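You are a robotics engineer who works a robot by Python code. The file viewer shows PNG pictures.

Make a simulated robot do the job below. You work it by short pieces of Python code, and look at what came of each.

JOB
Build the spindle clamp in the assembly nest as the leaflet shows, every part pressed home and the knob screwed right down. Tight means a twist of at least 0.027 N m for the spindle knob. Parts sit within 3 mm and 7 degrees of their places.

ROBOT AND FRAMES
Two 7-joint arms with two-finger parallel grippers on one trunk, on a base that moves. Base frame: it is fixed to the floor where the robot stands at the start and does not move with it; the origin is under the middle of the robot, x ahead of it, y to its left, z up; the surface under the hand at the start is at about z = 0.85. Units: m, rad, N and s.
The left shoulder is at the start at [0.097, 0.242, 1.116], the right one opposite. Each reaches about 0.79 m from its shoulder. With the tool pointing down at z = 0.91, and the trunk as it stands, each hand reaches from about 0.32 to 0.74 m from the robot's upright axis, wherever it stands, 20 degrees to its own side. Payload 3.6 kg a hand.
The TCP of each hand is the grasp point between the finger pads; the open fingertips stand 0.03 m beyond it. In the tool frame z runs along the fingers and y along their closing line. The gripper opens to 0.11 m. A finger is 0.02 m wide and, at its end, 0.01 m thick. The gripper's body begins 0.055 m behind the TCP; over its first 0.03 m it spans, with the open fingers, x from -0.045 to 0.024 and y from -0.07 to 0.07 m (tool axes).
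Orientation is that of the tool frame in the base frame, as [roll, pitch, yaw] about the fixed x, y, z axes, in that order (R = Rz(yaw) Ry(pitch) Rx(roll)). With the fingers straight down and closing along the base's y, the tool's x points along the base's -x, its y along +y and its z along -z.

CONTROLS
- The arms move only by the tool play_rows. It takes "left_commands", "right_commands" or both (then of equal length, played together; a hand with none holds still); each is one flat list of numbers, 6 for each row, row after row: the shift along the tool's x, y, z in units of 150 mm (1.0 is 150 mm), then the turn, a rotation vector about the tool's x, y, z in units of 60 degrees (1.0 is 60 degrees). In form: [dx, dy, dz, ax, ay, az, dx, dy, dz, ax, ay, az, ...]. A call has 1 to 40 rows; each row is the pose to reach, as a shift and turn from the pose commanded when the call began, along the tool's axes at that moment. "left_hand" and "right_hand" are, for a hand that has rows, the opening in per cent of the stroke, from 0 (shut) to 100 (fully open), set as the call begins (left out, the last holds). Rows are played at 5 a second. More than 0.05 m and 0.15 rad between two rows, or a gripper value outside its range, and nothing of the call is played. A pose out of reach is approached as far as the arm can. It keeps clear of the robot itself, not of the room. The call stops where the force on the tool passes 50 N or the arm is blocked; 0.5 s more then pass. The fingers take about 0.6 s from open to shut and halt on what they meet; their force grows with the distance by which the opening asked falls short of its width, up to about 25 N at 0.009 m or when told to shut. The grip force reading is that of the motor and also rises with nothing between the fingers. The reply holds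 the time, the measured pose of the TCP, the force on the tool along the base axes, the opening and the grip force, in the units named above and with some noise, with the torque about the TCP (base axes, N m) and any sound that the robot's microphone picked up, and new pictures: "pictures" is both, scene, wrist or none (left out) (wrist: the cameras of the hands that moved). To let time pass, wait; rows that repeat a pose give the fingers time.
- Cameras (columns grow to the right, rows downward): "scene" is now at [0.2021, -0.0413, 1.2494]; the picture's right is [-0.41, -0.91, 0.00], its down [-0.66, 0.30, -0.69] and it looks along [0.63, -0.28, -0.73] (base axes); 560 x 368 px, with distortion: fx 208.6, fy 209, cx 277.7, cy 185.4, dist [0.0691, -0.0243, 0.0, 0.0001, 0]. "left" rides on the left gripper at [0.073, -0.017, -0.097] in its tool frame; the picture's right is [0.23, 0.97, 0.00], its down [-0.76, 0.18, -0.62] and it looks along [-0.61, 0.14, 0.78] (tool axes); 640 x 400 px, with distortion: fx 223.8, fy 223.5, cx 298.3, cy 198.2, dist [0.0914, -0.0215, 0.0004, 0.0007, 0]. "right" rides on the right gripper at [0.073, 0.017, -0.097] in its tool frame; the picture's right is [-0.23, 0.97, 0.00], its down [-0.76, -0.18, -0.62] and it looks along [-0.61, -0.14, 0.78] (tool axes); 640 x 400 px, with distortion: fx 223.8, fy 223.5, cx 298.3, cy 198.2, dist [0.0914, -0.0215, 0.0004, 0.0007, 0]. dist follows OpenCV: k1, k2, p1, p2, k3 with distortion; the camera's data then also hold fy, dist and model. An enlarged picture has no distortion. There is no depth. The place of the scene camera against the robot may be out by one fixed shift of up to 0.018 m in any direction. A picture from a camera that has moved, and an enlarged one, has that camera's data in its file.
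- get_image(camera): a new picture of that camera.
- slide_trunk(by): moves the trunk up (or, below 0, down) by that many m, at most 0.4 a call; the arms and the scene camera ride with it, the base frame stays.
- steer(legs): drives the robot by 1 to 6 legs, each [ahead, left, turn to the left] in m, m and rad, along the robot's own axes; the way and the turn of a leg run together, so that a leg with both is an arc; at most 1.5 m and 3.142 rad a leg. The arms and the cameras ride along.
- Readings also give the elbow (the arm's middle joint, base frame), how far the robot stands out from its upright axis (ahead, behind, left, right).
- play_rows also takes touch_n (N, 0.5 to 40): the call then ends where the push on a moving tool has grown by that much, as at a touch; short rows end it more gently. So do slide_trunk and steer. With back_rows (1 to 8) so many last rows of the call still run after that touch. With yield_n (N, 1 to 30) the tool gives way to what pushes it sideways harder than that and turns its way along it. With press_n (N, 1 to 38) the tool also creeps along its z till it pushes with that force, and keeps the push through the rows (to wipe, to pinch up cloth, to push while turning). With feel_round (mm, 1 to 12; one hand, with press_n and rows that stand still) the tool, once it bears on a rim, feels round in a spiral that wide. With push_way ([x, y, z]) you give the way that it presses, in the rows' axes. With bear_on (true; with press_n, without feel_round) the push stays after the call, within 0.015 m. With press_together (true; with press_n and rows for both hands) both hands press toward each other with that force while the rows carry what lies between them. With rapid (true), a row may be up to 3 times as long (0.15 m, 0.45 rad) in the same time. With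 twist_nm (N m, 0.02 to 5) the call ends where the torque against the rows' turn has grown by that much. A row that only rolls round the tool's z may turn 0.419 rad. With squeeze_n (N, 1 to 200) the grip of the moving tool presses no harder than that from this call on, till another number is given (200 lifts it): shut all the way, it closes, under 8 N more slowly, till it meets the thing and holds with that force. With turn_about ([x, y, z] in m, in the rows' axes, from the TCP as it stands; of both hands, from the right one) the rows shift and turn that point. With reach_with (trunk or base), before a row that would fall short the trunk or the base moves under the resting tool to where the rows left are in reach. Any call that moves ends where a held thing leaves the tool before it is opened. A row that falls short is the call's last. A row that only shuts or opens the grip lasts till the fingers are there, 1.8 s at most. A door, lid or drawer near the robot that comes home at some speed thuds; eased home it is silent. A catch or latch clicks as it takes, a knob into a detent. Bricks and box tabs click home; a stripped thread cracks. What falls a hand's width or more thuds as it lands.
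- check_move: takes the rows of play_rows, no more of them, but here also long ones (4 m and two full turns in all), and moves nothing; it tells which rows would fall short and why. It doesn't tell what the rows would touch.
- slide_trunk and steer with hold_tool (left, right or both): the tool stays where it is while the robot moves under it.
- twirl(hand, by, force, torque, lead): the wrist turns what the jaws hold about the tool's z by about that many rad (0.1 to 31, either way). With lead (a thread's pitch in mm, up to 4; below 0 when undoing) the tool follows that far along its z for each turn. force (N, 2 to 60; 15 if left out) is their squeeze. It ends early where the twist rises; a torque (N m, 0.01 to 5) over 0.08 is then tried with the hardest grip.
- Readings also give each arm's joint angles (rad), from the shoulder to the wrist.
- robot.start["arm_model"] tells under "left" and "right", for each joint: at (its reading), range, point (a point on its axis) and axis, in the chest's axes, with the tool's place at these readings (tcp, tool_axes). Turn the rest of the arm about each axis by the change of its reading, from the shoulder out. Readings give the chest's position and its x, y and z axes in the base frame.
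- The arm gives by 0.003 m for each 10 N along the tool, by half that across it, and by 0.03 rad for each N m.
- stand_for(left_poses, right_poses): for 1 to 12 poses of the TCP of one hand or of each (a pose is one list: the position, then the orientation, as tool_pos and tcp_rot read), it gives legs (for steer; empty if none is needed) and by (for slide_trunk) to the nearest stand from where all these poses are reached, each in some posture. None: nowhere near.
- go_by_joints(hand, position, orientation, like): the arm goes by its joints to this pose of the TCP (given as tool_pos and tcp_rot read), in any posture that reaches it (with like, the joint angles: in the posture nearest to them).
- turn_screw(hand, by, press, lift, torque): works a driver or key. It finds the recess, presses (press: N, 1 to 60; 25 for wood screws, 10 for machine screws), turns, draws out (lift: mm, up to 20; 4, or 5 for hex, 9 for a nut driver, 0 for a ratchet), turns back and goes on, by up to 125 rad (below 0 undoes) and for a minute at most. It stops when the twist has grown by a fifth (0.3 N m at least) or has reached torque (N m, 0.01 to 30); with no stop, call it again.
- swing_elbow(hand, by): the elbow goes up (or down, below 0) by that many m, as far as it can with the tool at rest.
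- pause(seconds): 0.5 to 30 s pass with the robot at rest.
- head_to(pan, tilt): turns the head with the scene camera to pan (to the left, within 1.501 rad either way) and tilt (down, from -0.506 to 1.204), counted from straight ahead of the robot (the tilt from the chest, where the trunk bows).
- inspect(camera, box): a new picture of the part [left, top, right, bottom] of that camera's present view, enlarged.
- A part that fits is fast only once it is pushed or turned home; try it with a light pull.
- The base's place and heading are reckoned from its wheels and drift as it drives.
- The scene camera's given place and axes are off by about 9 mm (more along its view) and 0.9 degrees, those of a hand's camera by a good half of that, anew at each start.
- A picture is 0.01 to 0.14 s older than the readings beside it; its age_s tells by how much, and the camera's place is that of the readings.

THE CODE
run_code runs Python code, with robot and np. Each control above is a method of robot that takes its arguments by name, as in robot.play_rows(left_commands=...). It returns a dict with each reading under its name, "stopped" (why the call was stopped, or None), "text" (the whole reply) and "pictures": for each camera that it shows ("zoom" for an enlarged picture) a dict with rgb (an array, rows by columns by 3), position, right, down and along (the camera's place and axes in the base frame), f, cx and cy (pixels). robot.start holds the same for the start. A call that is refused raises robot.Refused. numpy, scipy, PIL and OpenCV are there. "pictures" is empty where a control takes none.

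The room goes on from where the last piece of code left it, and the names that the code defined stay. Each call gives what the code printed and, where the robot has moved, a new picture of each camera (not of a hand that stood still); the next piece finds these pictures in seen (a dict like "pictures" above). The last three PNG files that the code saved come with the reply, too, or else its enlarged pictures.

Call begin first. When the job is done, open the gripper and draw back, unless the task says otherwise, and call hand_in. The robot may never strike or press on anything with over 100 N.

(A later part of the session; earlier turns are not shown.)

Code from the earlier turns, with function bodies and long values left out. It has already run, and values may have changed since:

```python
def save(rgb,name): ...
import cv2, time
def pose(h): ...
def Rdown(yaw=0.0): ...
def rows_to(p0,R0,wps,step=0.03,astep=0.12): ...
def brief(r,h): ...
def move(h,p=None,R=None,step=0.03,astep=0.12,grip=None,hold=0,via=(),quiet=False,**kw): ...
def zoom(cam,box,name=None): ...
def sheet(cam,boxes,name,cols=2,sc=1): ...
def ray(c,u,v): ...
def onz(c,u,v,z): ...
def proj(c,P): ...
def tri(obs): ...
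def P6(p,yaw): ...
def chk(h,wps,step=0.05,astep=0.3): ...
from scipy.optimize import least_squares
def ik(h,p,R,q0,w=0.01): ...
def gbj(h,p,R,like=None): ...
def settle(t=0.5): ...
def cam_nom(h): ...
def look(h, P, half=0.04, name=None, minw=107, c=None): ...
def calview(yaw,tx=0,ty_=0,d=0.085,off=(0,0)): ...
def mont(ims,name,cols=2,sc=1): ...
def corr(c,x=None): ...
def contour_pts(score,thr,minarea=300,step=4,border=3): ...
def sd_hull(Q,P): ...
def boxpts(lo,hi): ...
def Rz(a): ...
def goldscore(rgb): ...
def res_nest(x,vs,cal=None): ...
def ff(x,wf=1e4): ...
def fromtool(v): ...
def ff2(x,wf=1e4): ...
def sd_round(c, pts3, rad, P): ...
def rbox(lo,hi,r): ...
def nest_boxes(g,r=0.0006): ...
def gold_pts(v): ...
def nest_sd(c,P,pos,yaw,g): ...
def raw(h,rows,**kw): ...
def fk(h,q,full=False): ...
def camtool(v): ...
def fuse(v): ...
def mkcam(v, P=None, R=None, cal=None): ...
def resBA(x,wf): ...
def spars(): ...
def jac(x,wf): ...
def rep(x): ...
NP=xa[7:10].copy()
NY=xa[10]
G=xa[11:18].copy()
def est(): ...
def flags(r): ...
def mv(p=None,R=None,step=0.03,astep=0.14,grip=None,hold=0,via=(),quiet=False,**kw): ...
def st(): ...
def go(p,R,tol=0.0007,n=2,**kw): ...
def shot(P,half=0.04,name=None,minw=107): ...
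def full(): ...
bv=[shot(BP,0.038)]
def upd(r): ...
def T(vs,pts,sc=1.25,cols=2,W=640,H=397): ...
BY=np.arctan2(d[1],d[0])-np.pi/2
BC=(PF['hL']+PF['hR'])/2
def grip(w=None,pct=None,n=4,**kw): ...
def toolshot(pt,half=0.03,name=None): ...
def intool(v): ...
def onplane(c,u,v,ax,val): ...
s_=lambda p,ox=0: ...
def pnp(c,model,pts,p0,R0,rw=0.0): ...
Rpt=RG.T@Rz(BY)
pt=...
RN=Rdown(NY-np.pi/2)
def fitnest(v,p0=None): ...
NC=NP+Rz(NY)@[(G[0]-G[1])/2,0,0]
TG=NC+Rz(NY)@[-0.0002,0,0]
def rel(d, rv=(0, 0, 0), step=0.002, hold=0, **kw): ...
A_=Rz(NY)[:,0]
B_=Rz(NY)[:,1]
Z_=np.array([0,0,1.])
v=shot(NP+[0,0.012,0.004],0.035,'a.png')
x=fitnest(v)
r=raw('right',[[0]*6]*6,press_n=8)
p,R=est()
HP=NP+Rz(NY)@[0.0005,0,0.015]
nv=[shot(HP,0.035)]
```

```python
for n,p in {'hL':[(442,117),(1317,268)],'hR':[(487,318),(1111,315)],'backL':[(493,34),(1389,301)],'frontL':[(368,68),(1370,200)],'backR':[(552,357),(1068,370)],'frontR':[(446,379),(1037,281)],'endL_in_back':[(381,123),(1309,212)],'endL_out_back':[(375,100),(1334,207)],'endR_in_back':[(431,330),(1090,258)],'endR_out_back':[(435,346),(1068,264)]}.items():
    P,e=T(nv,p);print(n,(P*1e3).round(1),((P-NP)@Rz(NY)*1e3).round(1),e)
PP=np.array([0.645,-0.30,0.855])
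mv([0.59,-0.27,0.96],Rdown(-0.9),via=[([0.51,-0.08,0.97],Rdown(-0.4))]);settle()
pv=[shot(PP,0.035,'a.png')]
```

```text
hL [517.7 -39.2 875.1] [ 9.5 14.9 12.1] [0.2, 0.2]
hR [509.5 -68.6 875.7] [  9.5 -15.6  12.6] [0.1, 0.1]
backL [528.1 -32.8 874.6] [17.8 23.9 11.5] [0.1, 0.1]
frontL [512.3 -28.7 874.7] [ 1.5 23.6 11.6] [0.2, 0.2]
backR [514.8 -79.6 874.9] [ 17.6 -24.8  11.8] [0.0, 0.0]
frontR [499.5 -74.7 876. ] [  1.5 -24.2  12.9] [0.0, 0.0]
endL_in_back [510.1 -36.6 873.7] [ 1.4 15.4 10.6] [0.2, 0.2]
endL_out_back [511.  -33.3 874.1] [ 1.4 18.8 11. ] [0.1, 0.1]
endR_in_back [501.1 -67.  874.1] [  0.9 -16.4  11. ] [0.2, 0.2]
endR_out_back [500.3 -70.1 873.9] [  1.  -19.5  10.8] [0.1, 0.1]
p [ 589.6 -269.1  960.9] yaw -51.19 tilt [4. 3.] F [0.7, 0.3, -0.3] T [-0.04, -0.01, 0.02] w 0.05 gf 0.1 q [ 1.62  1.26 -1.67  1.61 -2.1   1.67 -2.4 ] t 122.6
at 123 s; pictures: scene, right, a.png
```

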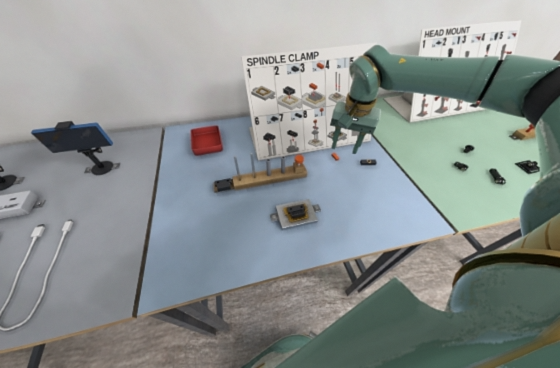

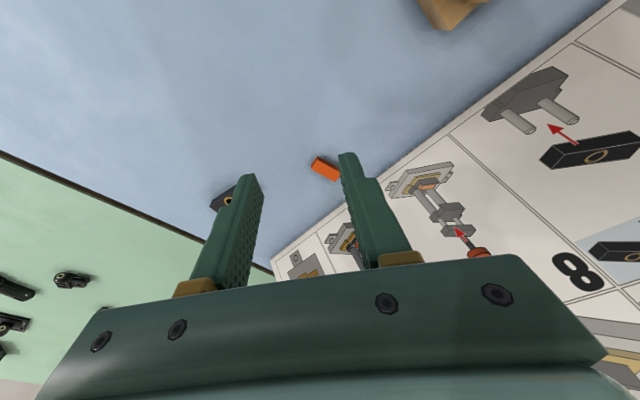

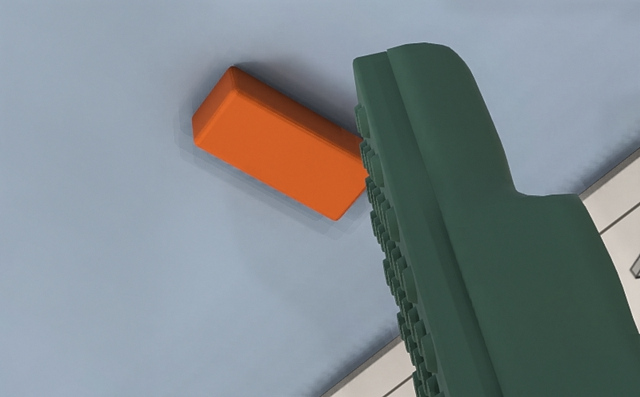

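```python
PP=onz(pv[0],290,140,0.855);print(PP)
fl=[pv[0]['full']]
mv([0.61,-0.25,0.96],Rdown(-1.85),grip=80);settle();pv=[shot(PP,0.025)];fl.append(pv[-1]['full'])
mv([0.60,-0.31,0.96],Rdown(-0.45));settle();pv.append(shot(PP,0.025));fl.append(pv[-1]['full'])
mont(pv+fl[1:],'a.png',sc=1.25)
```

```text
[ 0.634  -0.2922  0.855 ]
p [ 611.  -250.9  960.3] yaw -106.35 tilt [-1. -8.] F [-0.2, -0.8, -0.8] T [-0.01, -0.03, -0.02] w 0.0884 gf 0.0 q [ 1.57  1.18 -1.61  1.55 -2.14  1.7  -1.43] t 124.9
p [ 599.6 -309.8  959.8] yaw -25.57 tilt [3. 2.] F [0.2, 0.6, 0.5] T [0.03, 0.02, -0.03] w 0.0884 gf 0.0 q [ 1.64  1.25 -1.71  1.44 -2.06  1.65 -3.  ] t 128.1
at 129 s; pictures: scene, right, a.png
```

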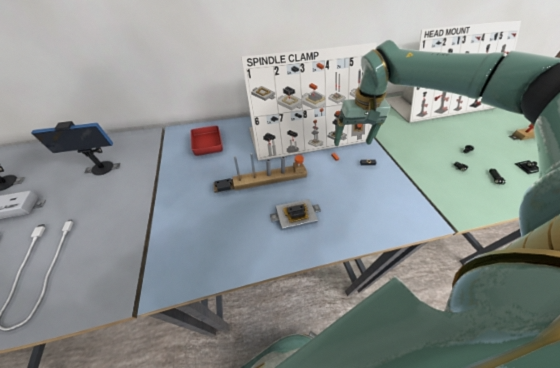

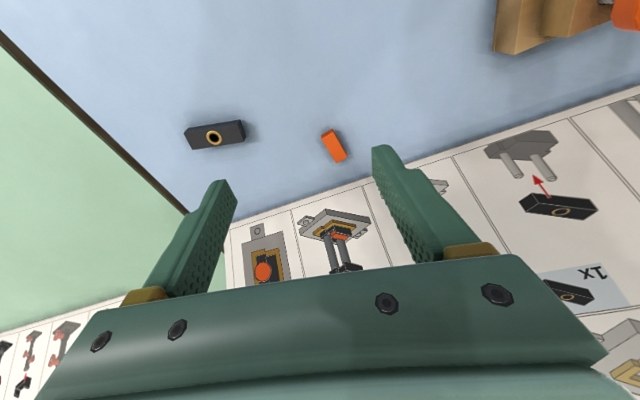

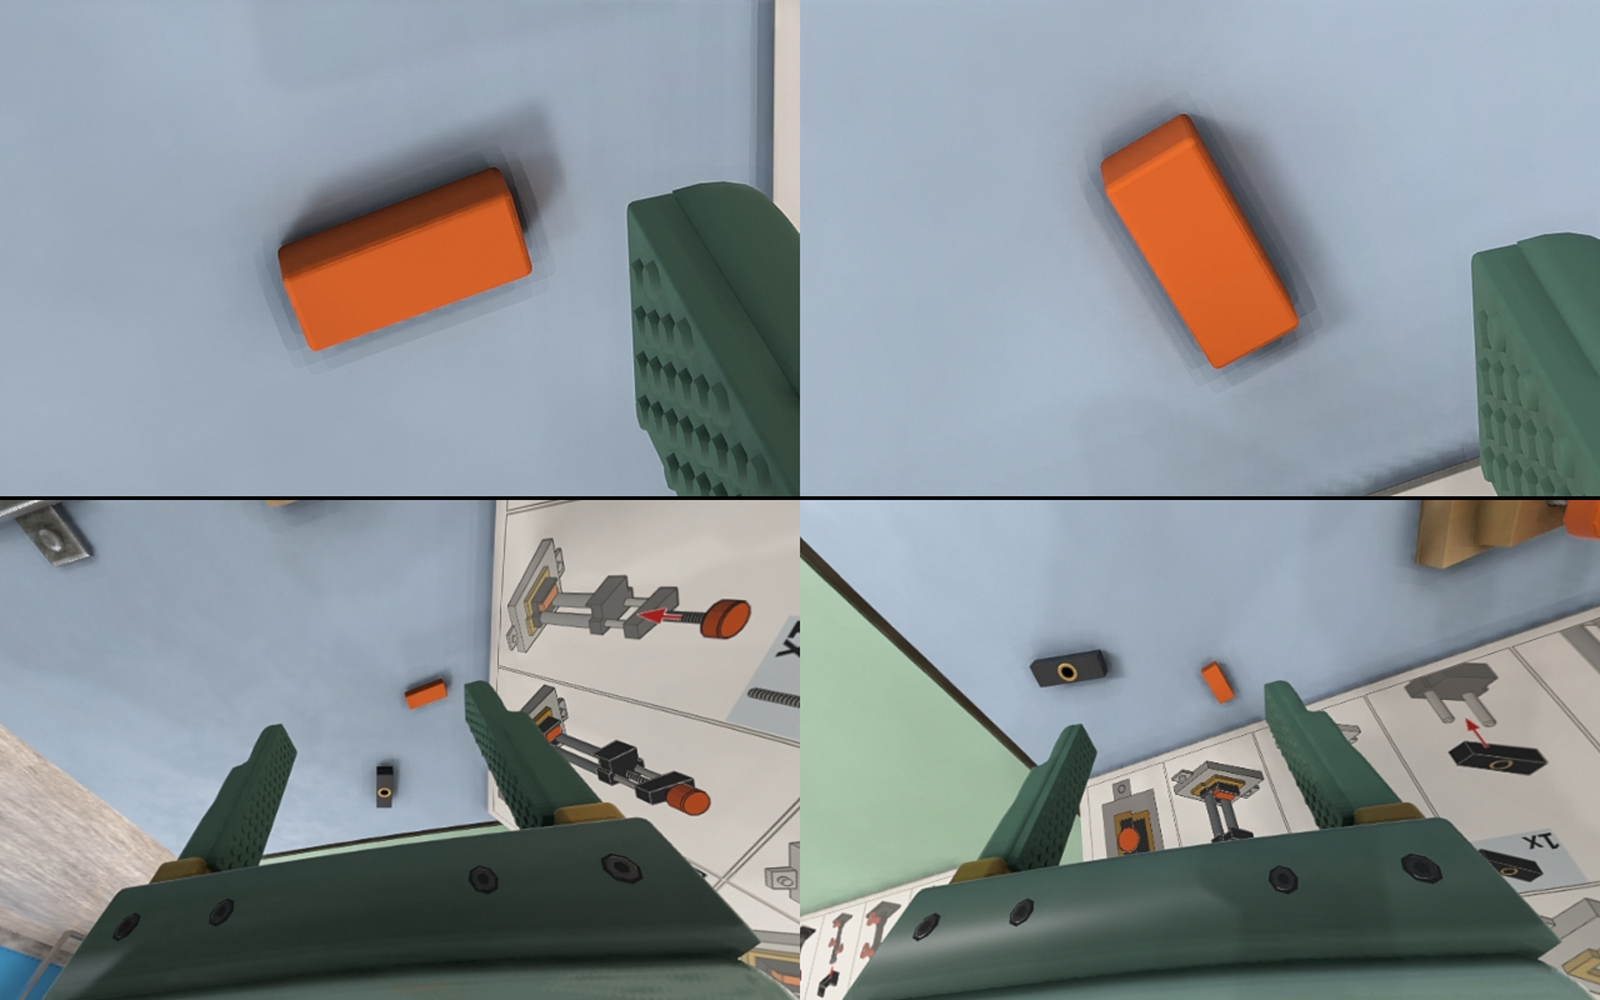

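```python
def orscore(rgb):
    f=cv2.GaussianBlur(rgb.astype('float32'),(0,0),0.7);return (f[...,0]-f[...,2])/(f[...,0]+f[...,2]+20)
TZ=0.850
for v in pv:v['pts']=contour_pts(orscore(v['rgb']),0.3,step=5)
def padpts(x,r=0.001): return rbox([-x[4]/2,-x[5]/2,0],[x[4]/2,x[5]/2,x[6]],r)@Rz(x[3]).T+x[:3]
t=least_squares(lambda x:np.r_[np.concatenate([sd_round(v,padpts(x),0.001,v['pts']) for v in pv]),(x[2]-TZ)/0.00005],np.r_[PP[:2],TZ,-0.2,0.03,0.012,0.01],loss='soft_l1',x_scale=0.001)
PADX=t.x;print(t.x*1e3,np.degrees(t.x[3]),np.sqrt(np.mean(t.fun**2)))
# leaflet
s2=lambda p,ox,oy:((p[0]+.5)/1.25-.5-ox,(p[1]+.5)/1.25-.5-oy)
b1=onz(fl[1],*s2((497,505),0,400),TZ);b2=onz(fl[1],*s2((489,815),0,400),TZ);b3=onz(fl[2],*s2((1598,605),640,400),TZ);b4=onz(fl[2],*s2((1320,693),640,400),TZ)
for b in(b1,b2,b3,b4,PADX[:3]):print(b*1e3,b@A_*1e3,b@B_*1e3)
S=seen['scene']
for n,p,p0 in[('TL',(243,56),(181,42)),('TR',(377,42),(335,37)),('BL',(257,160),(203,156)),('BR',(371,140),(335,146))]:
    P,e=tri([(S,*p),(robot.start['pictures']['scene'],*p0)]);print(n,P,P@A_,P@B_,e)
P,e=tri([(fl[0],465,250),(fl[1],*s2((668,617),0,400))]);print(P,P@A_,e)
```

```text
[ 633.0809 -292.4029  852.8431 -117.2102   31.0907   12.2116    9.1739] -6.715648349040701 5.2013585177872494
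[ 707.3541 -213.3021  850.    ] 738.6609958617953 -15.082951724093062
[ 634.4831 -473.9356  850.    ] 738.6152150178463 -285.71181640128424
[742.8289 -86.6032 850.    ] 738.7322481437144 116.48859704713234
[ 694.0397 -237.1685  850.    ] 732.2602729038484 -41.65193075301878
[ 633.0809 -292.4029  852.8431] 688.4138971710943 -111.25298311453471
TL [ 0.8927 -0.0791  1.0989] 0.8810210409119105 0.16399750845361982 [0.6, 0.6]
TR [ 0.7977 -0.4862  1.0934] 0.8991149705122005 -0.2536076087842062 [0.2, 0.2]
BL [ 0.7618 -0.0382  0.8362] 0.7439459258629965 0.1682524098846731 [2.9, 2.9]
BR [ 0.6593 -0.4602  0.8223] 0.7588438831401275 -0.26574705977772234 [2.1, 2.1]
[ 0.7285 -0.2673  0.9377] 0.7735863089926999 [4.3, 4.3]
at 129 s; pictures: none, as the robot has not moved
```

```python
def rob(r,s=1.5): return np.sign(r)*np.sqrt(2*(np.sqrt(1+(r/s)**2)-1))
def shifted(v,e):
    d=dict(v);d['position']=v['position']+e;return d
def f(x): return np.r_[np.concatenate([rob(sd_round(shifted(v,x[7+3*i:10+3*i]),padpts(x),0.001,v['pts']))/2 for i,v in enumerate(pv)]),(x[2]-TZ)/0.0005,x[7:]/0.0005]
t=least_squares(f,np.r_[PADX[:2],TZ,PADX[3:],np.zeros(6)],x_scale=0.001);PADX=t.x[:7];print(t.x*1e3,np.degrees(t.x[3]),t.cost)
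def bright(im,g=0.5,top=110): return (np.clip(im.astype(float)/top,0,1)**g*255).astype('uint8')
mont([bright(cv2.resize(v['rgb'][20:380,130:530],None,fx=2,fy=2,interpolation=cv2.INTER_CUBIC),0.8,90) for v in bv],'a.png')
```

```text
[ 633.4812 -293.276   850.2243 -114.4059   30.3504   12.4606    8.997    -0.0602    0.6399   -0.4015    0.0602   -0.6399    0.1772] -6.5549766300197865 3.131744683216927
at 129 s; pictures: a.png
```

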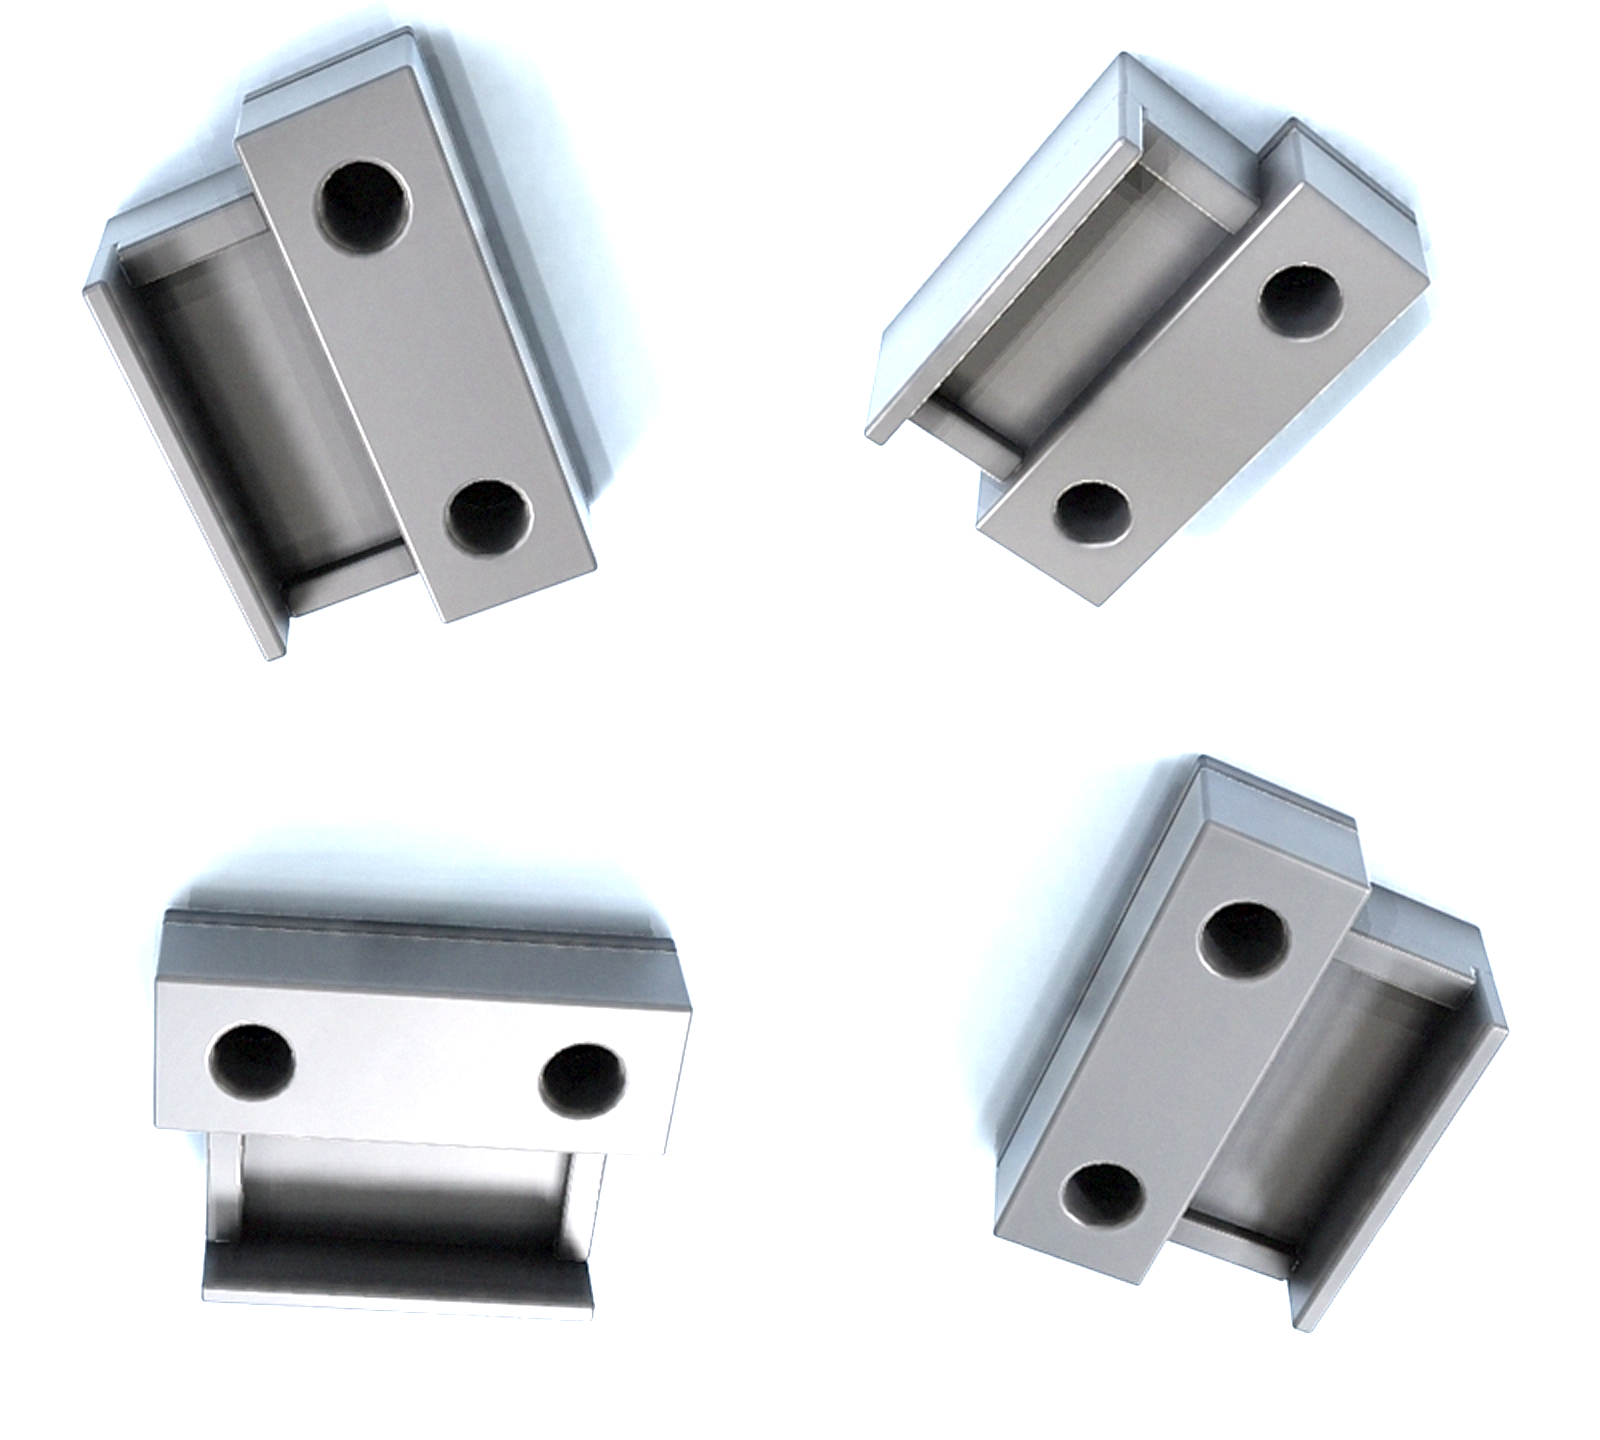

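```python
def T2(pts):
    obs=[(bv[i],(p[0]-800*(i%2)+.5)/2-.5+130,(p[1]-720*(i//2)+.5)/2-.5+20) for i,p in enumerate(pts) if p is not None];P,e=tri(obs);return ((P-BC)@Rz(BY)*1e3).round(1),e
print(T2([(118,251),(1146,122),(207,1243),(1290,1279)]),T2([(296,616),None,(588,1258),(1473,979)]),T2([(103,287),(1141,154),(203,1284),(1295,1325)]),T2([(133,285),None,(241,1243),(1296,1250)]))
RP=Rdown(PADX[3]-np.pi/2);PG=PADX[:3]-0.0045*RP[:,0]
mv([0.60,-0.29,0.95],RP,grip=100*0.046/0.11)
go([PG[0],PG[1],0.905],RP,step=0.01,touch_n=4)
v=shot(PADX[:3],0.03,'a.png')
def fitpad(v,x0,fixz=0.0003):
    P=contour_pts(orscore(v['rgb']),0.3,step=5)
    t=least_squares(lambda y:np.r_[rob(sd_round(v,padpts(np.r_[y,PADX[4:]]),0.001,P))/2,(y[2]-x0[2])/fixz],x0[:4],x_scale=0.001,loss='cauchy',f_scale=1.5)
    print('pad',(t.x[:3]*1e3).round(2),np.degrees(t.x[3]).round(2),np.median(abs(t.fun)).round(2));return t.x
x=fitpad(v,PADX)
```

```text
(array([-21.7,  18.9,  -2. ]), [0.5, 0.7, 0.4, 0.8]) (array([-21.8, -18.9,  -2.9]), [0.2, 0.3, 0.2]) (array([-22.1,  18.8,   4.9]), [0.6, 0.5, 0.8, 0.4]) (array([-22.1,  15.9,  -3.5]), [0.3, 0.0, 0.3])
p [ 599.7 -290.2  949.9] yaw -96.76 tilt [-6.  1.] F [0.0, 0.0, 0.1] T [-0.01, 0.02, -0.01] w 0.0462 gf 0.1 q [ 1.57  1.23 -1.64  1.49 -2.09  1.66 -1.69] t 130.9
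p [ 633.3 -298.5  905.4] yaw -96.61 tilt [-3.  8.] F [-0.5, 0.6, 0.2] T [-0.03, 0.0, 0.03] w 0.0462 gf 0.0 q [ 1.47  1.09 -1.63  1.24 -2.03  1.54 -1.76] t 136.8
pad [ 632.55 -293.97  850.28] -6.59 0.08
at 137 s; pictures: scene, right, a.png
```

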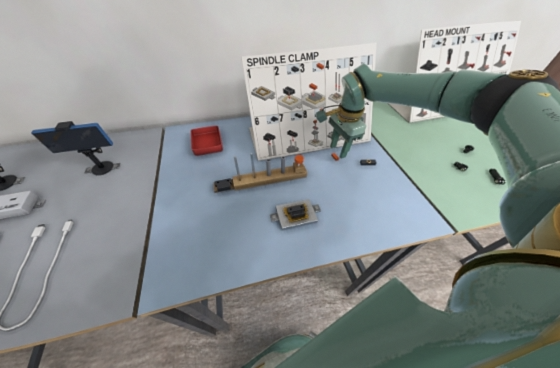

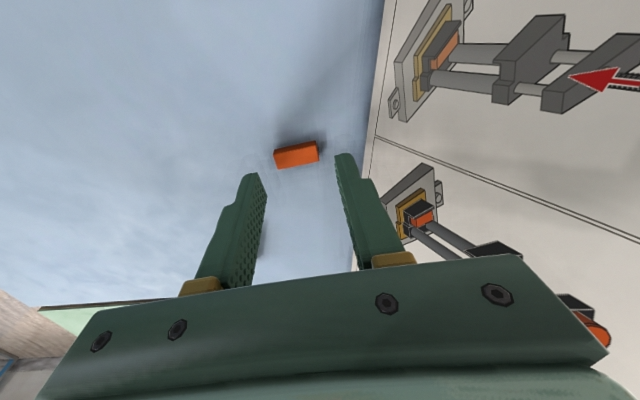

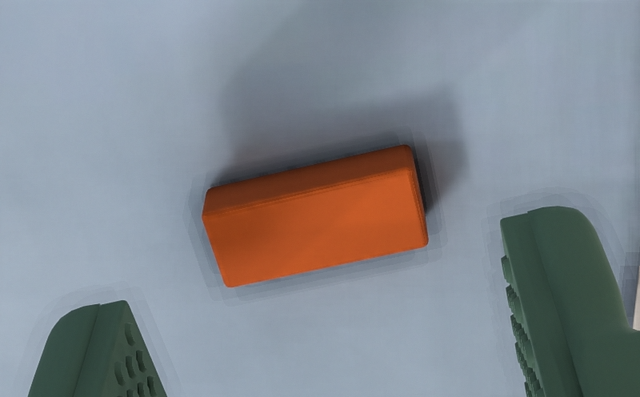

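```python
PG=x[:3]-0.0042*RP[:,0]
go([PG[0],PG[1],0.8843],RP,step=0.006,touch_n=4)
grip(0.036);grip(0.0,squeeze_n=10,n=6)
va=toolshot([0.004,0,0.028],0.025)
rel([0,0,0.03],step=0.008);settle()
vb=toolshot([0.004,0,0.028],0.025);mont([va,vb],'a.png')
```

```text
p [ 632.4 -298.1  884.8] yaw -96.57 tilt [5. 5.] F [0.2, -0.8, -0.2] T [0.01, 0.01, 0.04] w 0.0462 gf 0.1 q [ 1.42  1.08 -1.62  1.22 -2.02  1.48 -1.74] t 140.7
p [ 632.3 -297.9  884.1] yaw -96.57 tilt [3. 5.] F [-0.2, 0.4, 0.3] T [0.01, -0.01, 0.0] w 0.0361 gf 0.0 q [ 1.42  1.08 -1.62  1.22 -2.02  1.48 -1.74] t 142.0
p [ 632.5 -298.1  884.8] yaw -96.54 tilt [3. 5.] F [-0.3, 0.4, 1.1] T [-0.02, 0.04, 0.02] w 0.0295 gf 9.9 q [ 1.42  1.08 -1.62  1.22 -2.02  1.48 -1.74] t 143.7
p [ 632.2 -297.4  914.1] yaw -96.58 tilt [2. 5.] F [0.8, 0.0, -0.9] T [0.01, 0.01, 0.03] w 0.0295 gf 9.8 q [ 1.48  1.1  -1.63  1.26 -2.04  1.56 -1.75] t 145.0
at 145 s; pictures: scene, right, a.png
```

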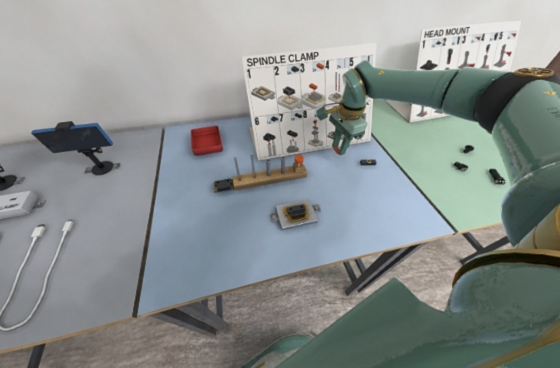

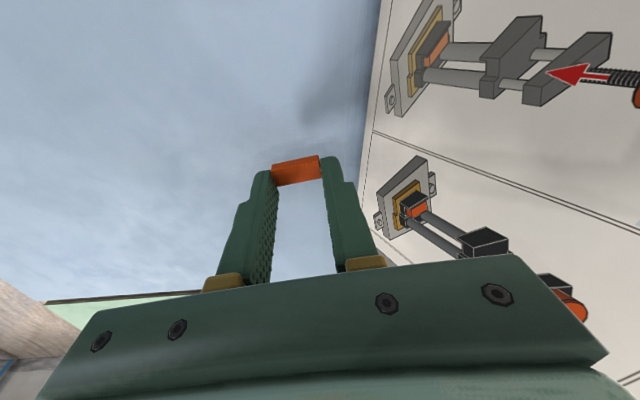

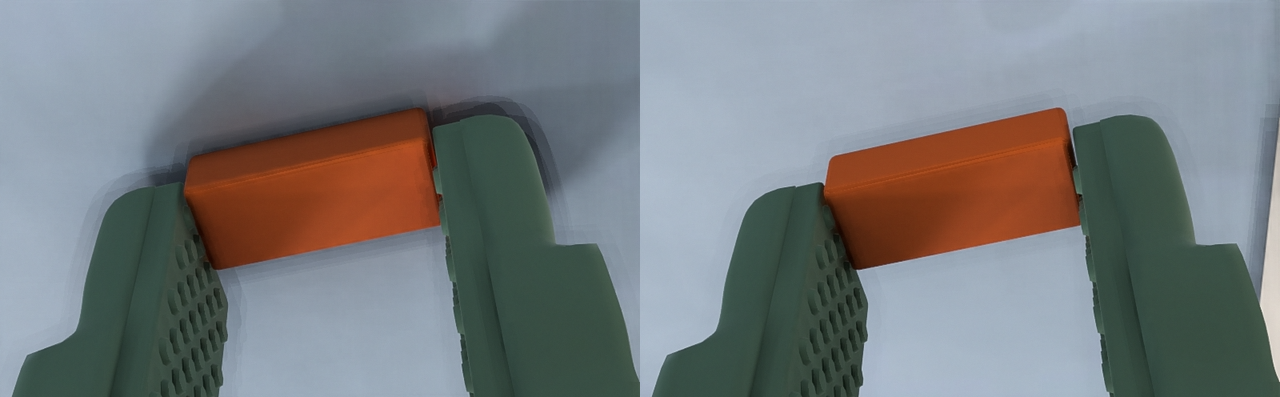

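```python
xp=fitpad(va,x);padT=va['R'].T@(xp[:3]-va['P']);print('pad bottom centre in tool',padT*1e3)
RN0=Rdown(NY)
HM=NP+Rz(NY)@[0.0095,-0.0003,0.0135]  # middle between the holes, on the block's top
TR=HM-0.015*A_
tgt=TR-RN0@[padT[0],padT[1],0]
mv([tgt[0],tgt[1],0.95],RN0,via=[([0.57,-0.27,0.95],RP)]);
go([tgt[0],tgt[1],0.93],RN0,step=0.01)
v=shot(HM+[-0.008,0,0.005],0.03);save(cv2.resize(bright(v['rgb'],0.8,170),None,fx=2,fy=2,interpolation=cv2.INTER_CUBIC),'a.png')
```

```text
pad [ 632.46 -293.69  850.39] -6.62 0.15
pad bottom centre in tool [ 4.3047 -0.2663 34.0995]
p [503.6 -50.2 950.1] yaw -15.64 tilt [2. 2.] F [0.3, -0.9, 0.1] T [0.03, -0.03, 0.03] w 0.0295 gf 10.2 q [ 1.62  1.03 -1.75  2.21 -2.26  1.67 -2.17] t 148.7
p [504.3 -50.6 929.9] yaw -15.83 tilt [-1.  3.] F [-1.2, -0.6, -0.6] T [0.0, 0.03, -0.02] w 0.0295 gf 9.8 q [ 1.57  1.02 -1.77  2.19 -2.29  1.63 -2.16] t 152.1
at 152 s; pictures: scene, right, a.png
```

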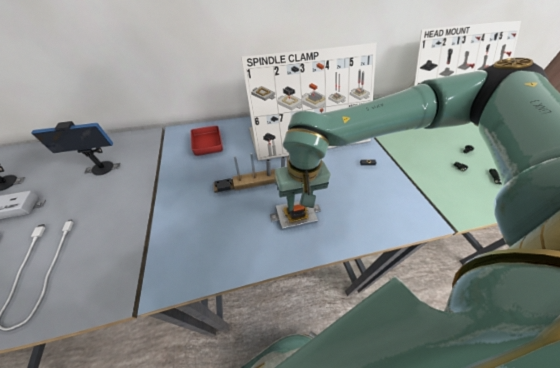

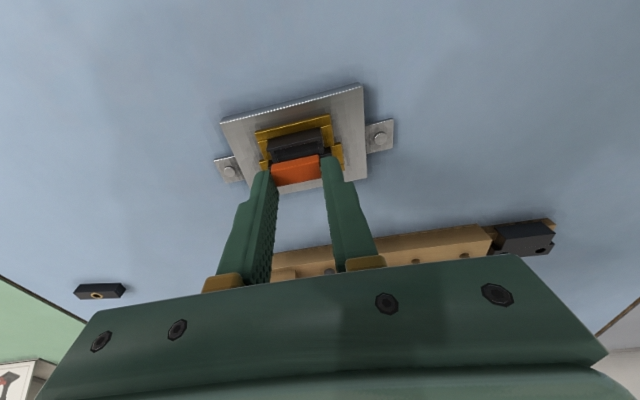

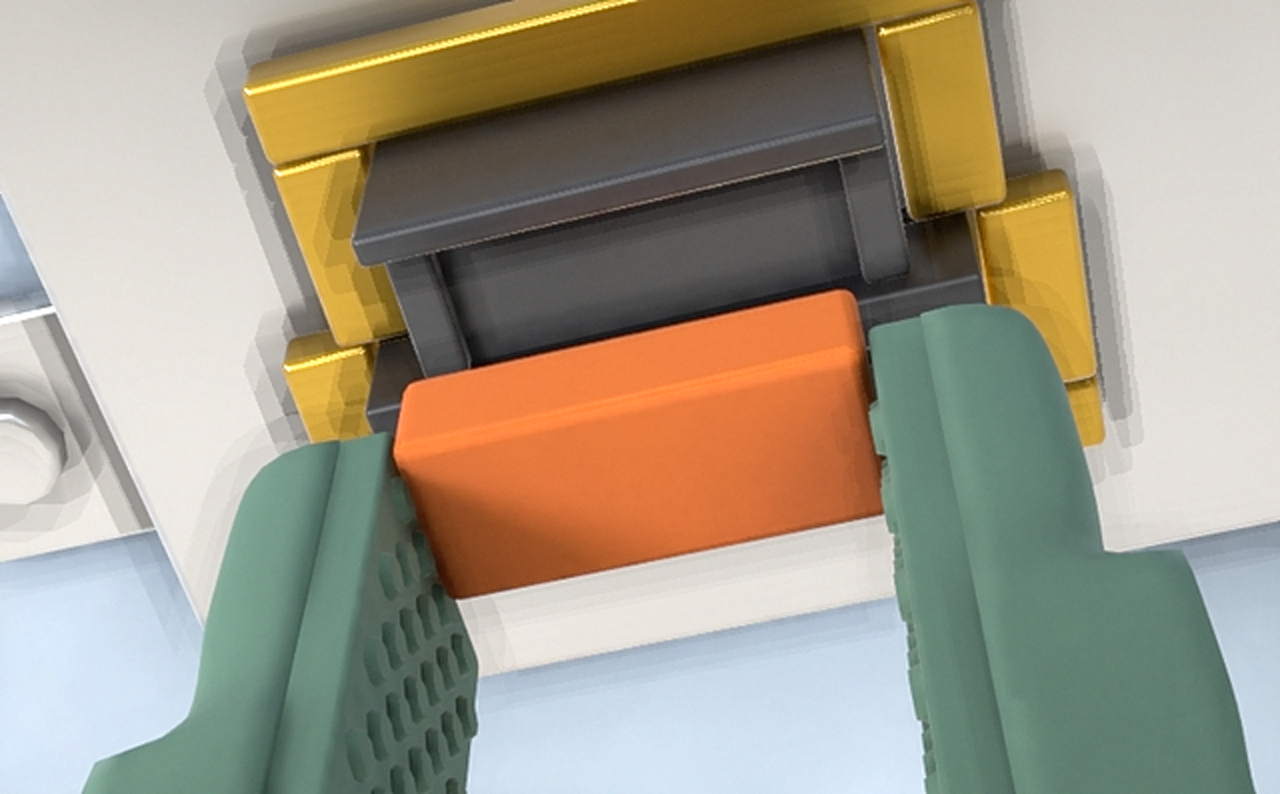

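```python
def k2(p,sc=2):return ((p[0]+.5)/sc-.5,(p[1]+.5)/sc-.5)
def nf(P): return ((np.array(P)-NP)@Rz(NY)*1e3).round(2)
ZB=0.8765
pts=[onz(v,*k2(p),ZB+0.0049) for p in[(352,240),(878,119),(360,266),(882,148)]]+[onz(v,*k2(p),ZB) for p in[(367,414),(979,272)]]
for p in pts:print(nf(p))
print('pad',nf(v['P']+v['R']@padT));fitnest(v)
```

```text
[-15.08 -19.31  18.34]
[-15.05  18.5   18.34]
[-13.02 -19.41  18.34]
[-12.91  18.4   18.34]
[  1.34 -24.2   13.44]
[ 0.68 23.74 13.44]
pad [-4.83 -0.45 32.92]
nest [504.15 -50.8  865.29] -15.65 243 3.49
at 152 s; pictures: none, as the robot has not moved
```

```python
rel(-0.0009*A_-0.0145*Z_,step=0.003,touch_n=3);settle()
v1=shot(HM+[-0.008,0,0.005],0.03)
print('pad',nf(v1['P']+v1['R']@padT))
save(cv2.resize(bright(v1['rgb'],0.8,170),None,fx=2,fy=2,interpolation=cv2.INTER_CUBIC),'a.png')
```

```text
p [503.  -50.6 916.3] yaw -15.82 tilt [-3.  3.] F [-1.4, -0.3, -0.3] T [0.0, 0.02, 0.0] w 0.0295 gf 9.6 q [ 1.54  1.02 -1.78  2.18 -2.31  1.6  -2.14] t 153.4
pad [-6.19  0.12 19.1 ]
at 154 s; pictures: scene, right, a.png
```

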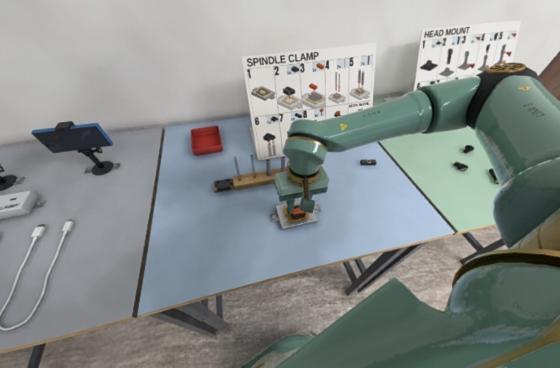

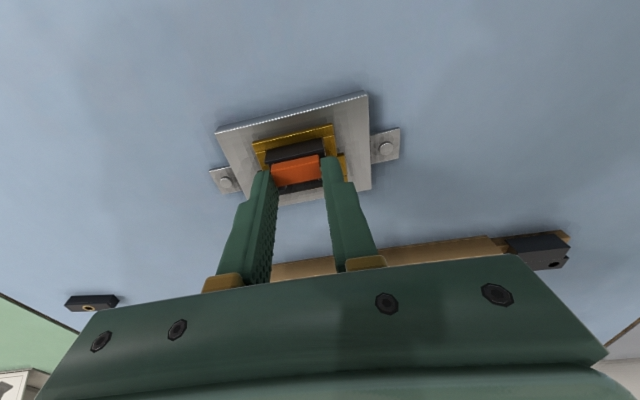

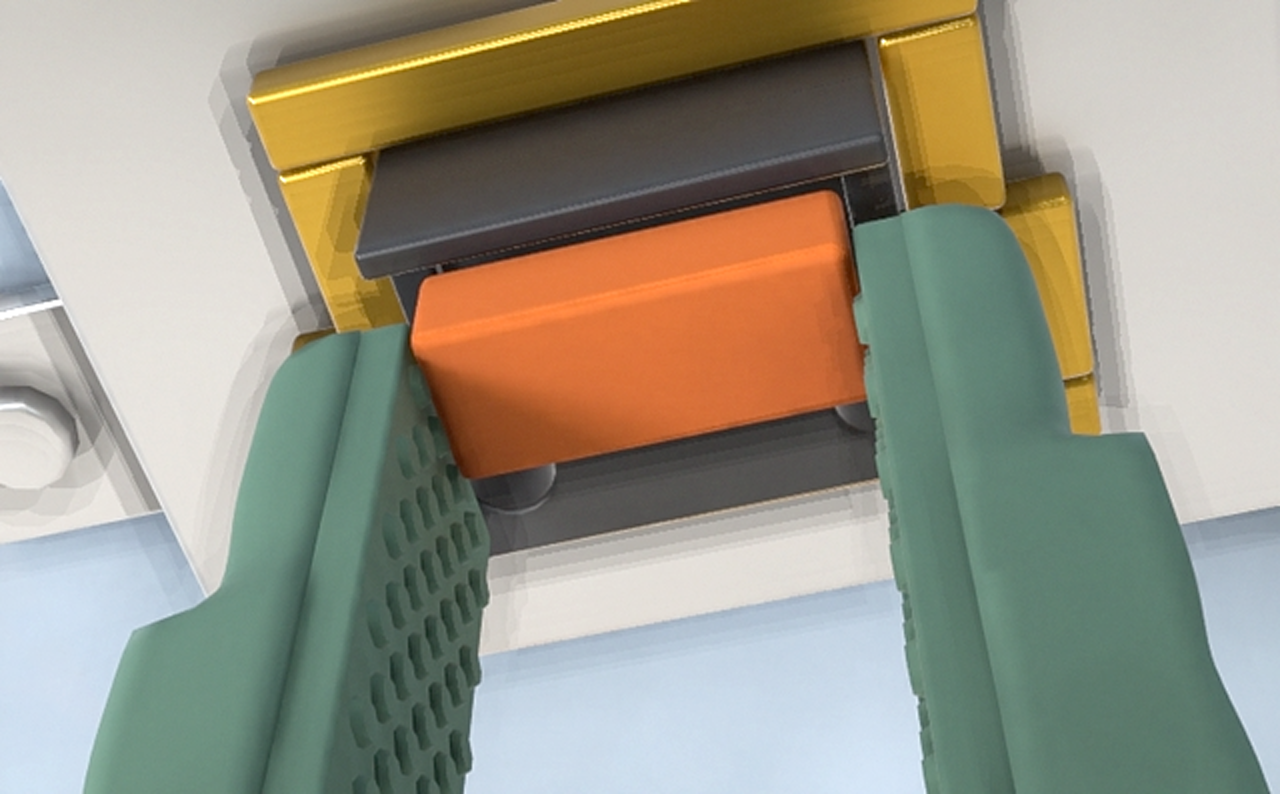

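```python
print([nf(onz(v1,*k2(p),ZB+0.0049)) for p in[(355,254),(882,136),(364,280),(888,165)]])
rel(-0.0002*B_+0.0002*A_-0.014*Z_,step=0.001,touch_n=3);settle();st()
v1=shot(HM+[-0.008,0,0.005],0.03)
print('pad',nf(v1['P']+v1['R']@padT))
save(cv2.resize(bright(v1['rgb'],0.8,170),None,fx=2,fy=2,interpolation=cv2.INTER_CUBIC),'a.png')
```

```text
[array([-14.75, -19.06,  18.34]), array([-14.8 ,  19.02,  18.34]), array([-12.59, -19.13,  18.34]), array([-12.54,  19.06,  18.34])]
  !! stopped in row 13 (right hand): the force on the tool changed by as much as was asked; the commanded pose now lies on the row's line, as far along as the tool got ['heard: snap', "stopped in row 13 (right hand): the force on the tool changed by as much as was asked; the commanded pose now lies on the row's line, as far along as the tool got"]
p [502.7 -50.4 906.2] yaw -15.80 tilt [-4.  3.] F [-1.4, 0.8, 1.2] T [-0.01, 0.05, 0.04] w 0.0295 gf 9.8 q [ 1.52  1.01 -1.79  2.16 -2.32  1.58 -2.14] t 157.0
p [503.1 -50.4 906.6] yaw -15.80 tilt [-3.  3.] F [-1.1, 0.0, 0.3] T [0.02, 0.04, -0.01] w 0.0295 gf 10.0 q [ 1.52  1.01 -1.79  2.16 -2.32  1.58 -2.14] t 157.5
pad [-5.87 -0.07  9.39]
at 158 s; pictures: scene, right, a.png
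```

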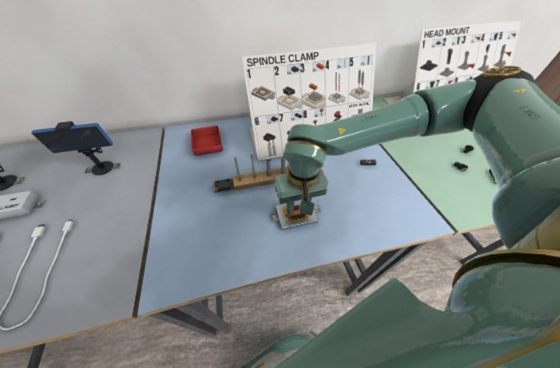

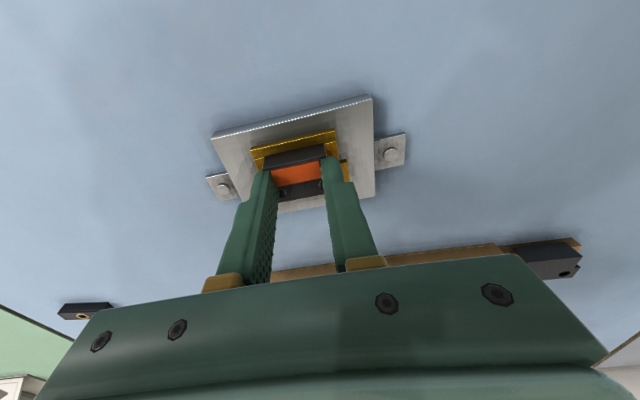

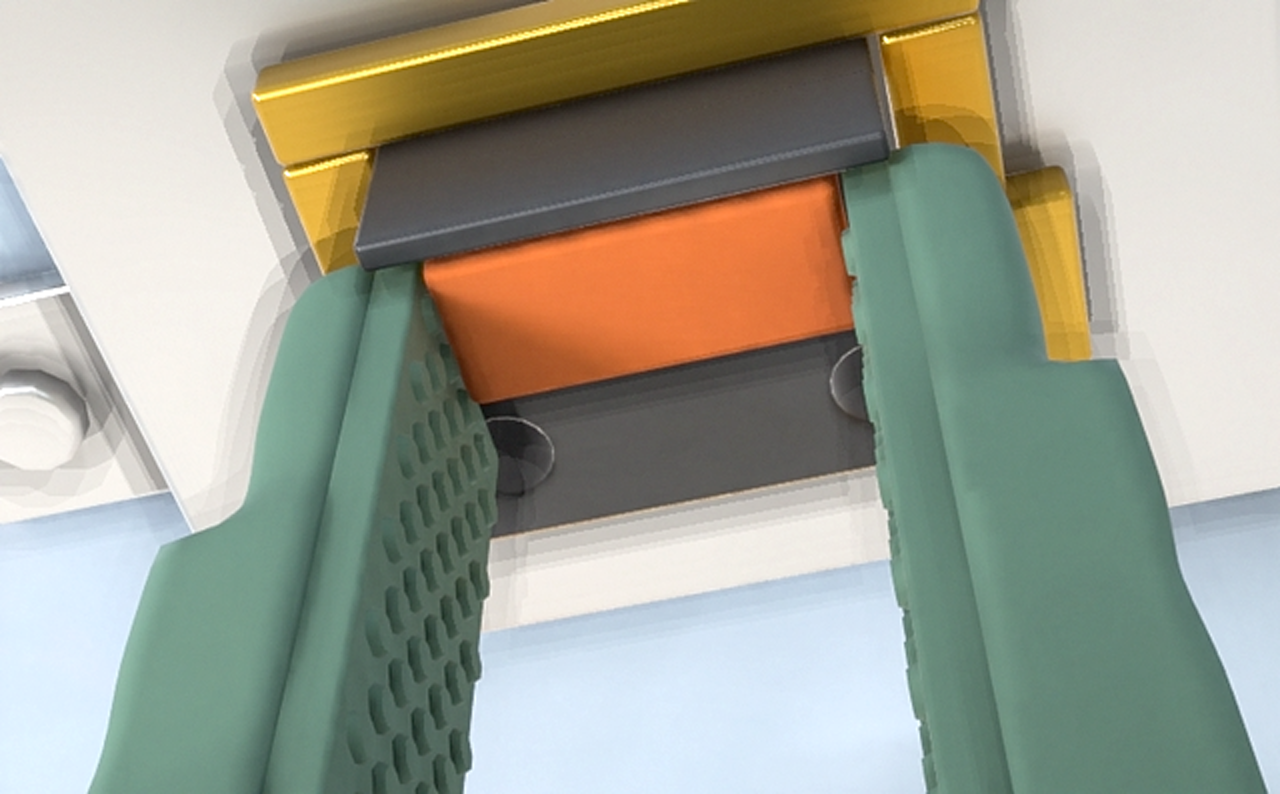

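```python
grip(0.037)
rel([0,0,0.015],step=0.005)
grip(0.004)
rel([0,0,-0.014],step=0.001,touch_n=3)
r=raw('right',[[0]*6]*8,press_n=14);flags(r);st()
rel([0,0,0.03],step=0.008);grip(0.05);settle()
v1=shot(HM+[-0.008,0,0.005],0.03)
mv(HM+[0,0,0.065],RN);settle();v2=shot(HM+[-0.008,0,0.005],0.03)
mont([bright(v['rgb'],0.8,170) for v in(v1,v2)],'a.png',sc=1.25)
```

```text
p [503.2 -51.3 906.1] yaw -15.74 tilt [-3.  4.] F [0.0, 0.9, -0.5] T [0.0, -0.01, 0.0] w 0.0375 gf 0.1 q [ 1.52  1.01 -1.79  2.16 -2.32  1.57 -2.14] t 158.7
p [502.2 -50.3 921.3] yaw -15.74 tilt [-3.  3.] F [0.3, 1.0, 0.0] T [0.0, -0.01, -0.03] w 0.0374 gf 0.0 q [ 1.55  1.02 -1.78  2.18 -2.3   1.61 -2.15] t 159.6
p [502.3 -50.3 921.1] yaw -15.79 tilt [-5.  3.] F [-1.1, -0.1, 0.1] T [0.01, 0.01, 0.01] w 0.0047 gf 0.0 q [ 1.55  1.02 -1.78  2.18 -2.3   1.61 -2.15] t 162.2
  !! stopped in row 12 (right hand): the force on the tool changed by as much as was asked; the commanded pose now lies on the row's line, as far along as the tool got ["stopped in row 12 (right hand): the force on the tool changed by as much as was asked; the commanded pose now lies on the row's line, as far along as the tool got"]
p [503.7 -50.4 911.2] yaw -15.84 tilt [-6.  2.] F [-1.0, -0.2, 2.0] T [-0.01, 0.01, -0.04] w 0.0047 gf 0.1 q [ 1.52  1.01 -1.78  2.16 -2.31  1.59 -2.14] t 165.1
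p [504.  -50.2 911.2] yaw -15.81 tilt [-6.  1.] F [-0.2, -0.8, 13.9] T [-0.07, 0.06, -0.02] w 0.0047 gf 0.1 q [ 1.52  1.01 -1.78  2.16 -2.31  1.59 -2.14] t 166.9
p [502.9 -51.2 936.5] yaw -15.81 tilt [-6.  2.] F [0.6, -0.4, 0.5] T [-0.01, 0.02, -0.03] w 0.0047 gf 0.1 q [ 1.58  1.03 -1.76  2.2  -2.28  1.64 -2.17] t 168.2
p [503.1 -50.5 935.4] yaw -15.78 tilt [-7.  4.] F [0.2, 0.1, 0.0] T [0.0, 0.03, 0.01] w 0.0504 gf 0.1 q [ 1.58  1.03 -1.76  2.19 -2.28  1.64 -2.17] t 169.5
p [514.3 -54.8 941.3] yaw -105.45 tilt [5. 4.] F [0.5, 0.4, 0.2] T [0.03, 0.0, 0.03] w 0.0504 gf 0.0 q [ 1.39  1.04 -1.51  2.17 -2.38  1.79 -0.72] t 172.8
at 173 s; pictures: scene, right, a.png
```

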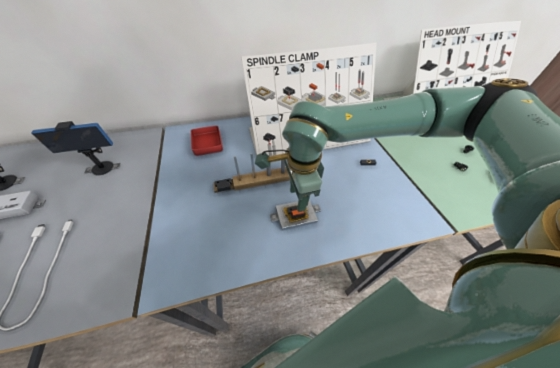

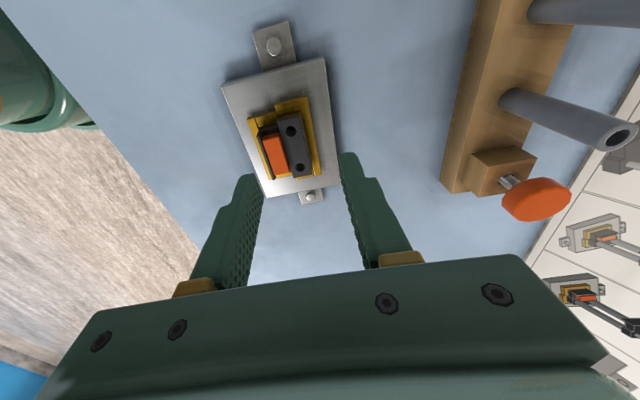

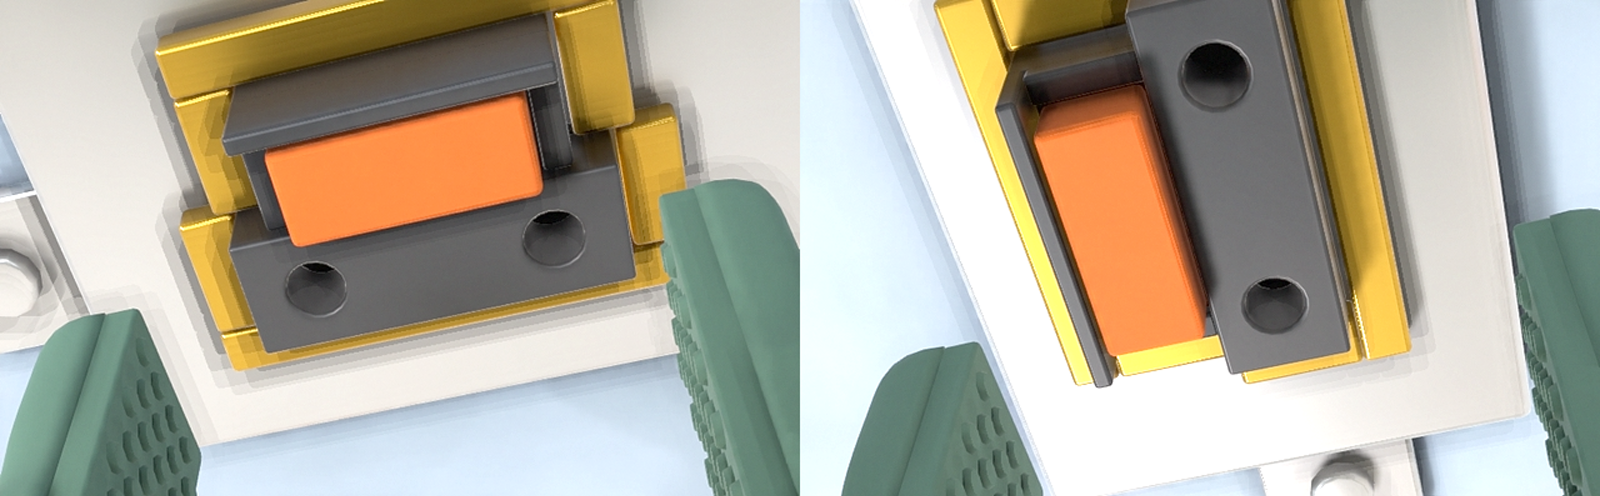

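```python
for n,p in {'hL':[(554,238),(1215,75)],'hR':[(316,288),(1275,305)]}.items():
    P,e=T([v1,v2],p);print(n,nf(P),e,nf(onz(v1,*s_(p[0]),ZB)),nf(onz(v2,*s_(p[1],640),ZB)))
RK=np.array([0.67,0.0,0.91])
mv([0.60,0.03,1.03],RN0,via=[([0.52,-0.05,1.03],RN)],grip=100);settle()
rv=[shot(RK+[0,0.01,0],0.10)]
save(cv2.resize(rv[0]['rgb'],None,fx=2,fy=2,interpolation=cv2.INTER_CUBIC),'a.png')
```

```text
hL [ 8.3  15.5  12.82] [0.2, 0.2] [ 7.85 15.64 13.44] [ 8.44 15.59 13.44]
hR [  8.25 -14.98  12.83] [0.3, 0.3] [  7.73 -14.62  13.44] [  8.41 -14.91  13.44]
p [ 599.5   31.  1029.5] yaw -15.74 tilt [-5. -4.] F [-0.8, 0.8, -0.8] T [0.0, -0.05, -0.02] w 0.1098 gf 0.0 q [ 1.78  0.66 -1.67  1.8  -2.09  1.84 -2.31] t 176.8
at 177 s; pictures: scene, right, a.png
```

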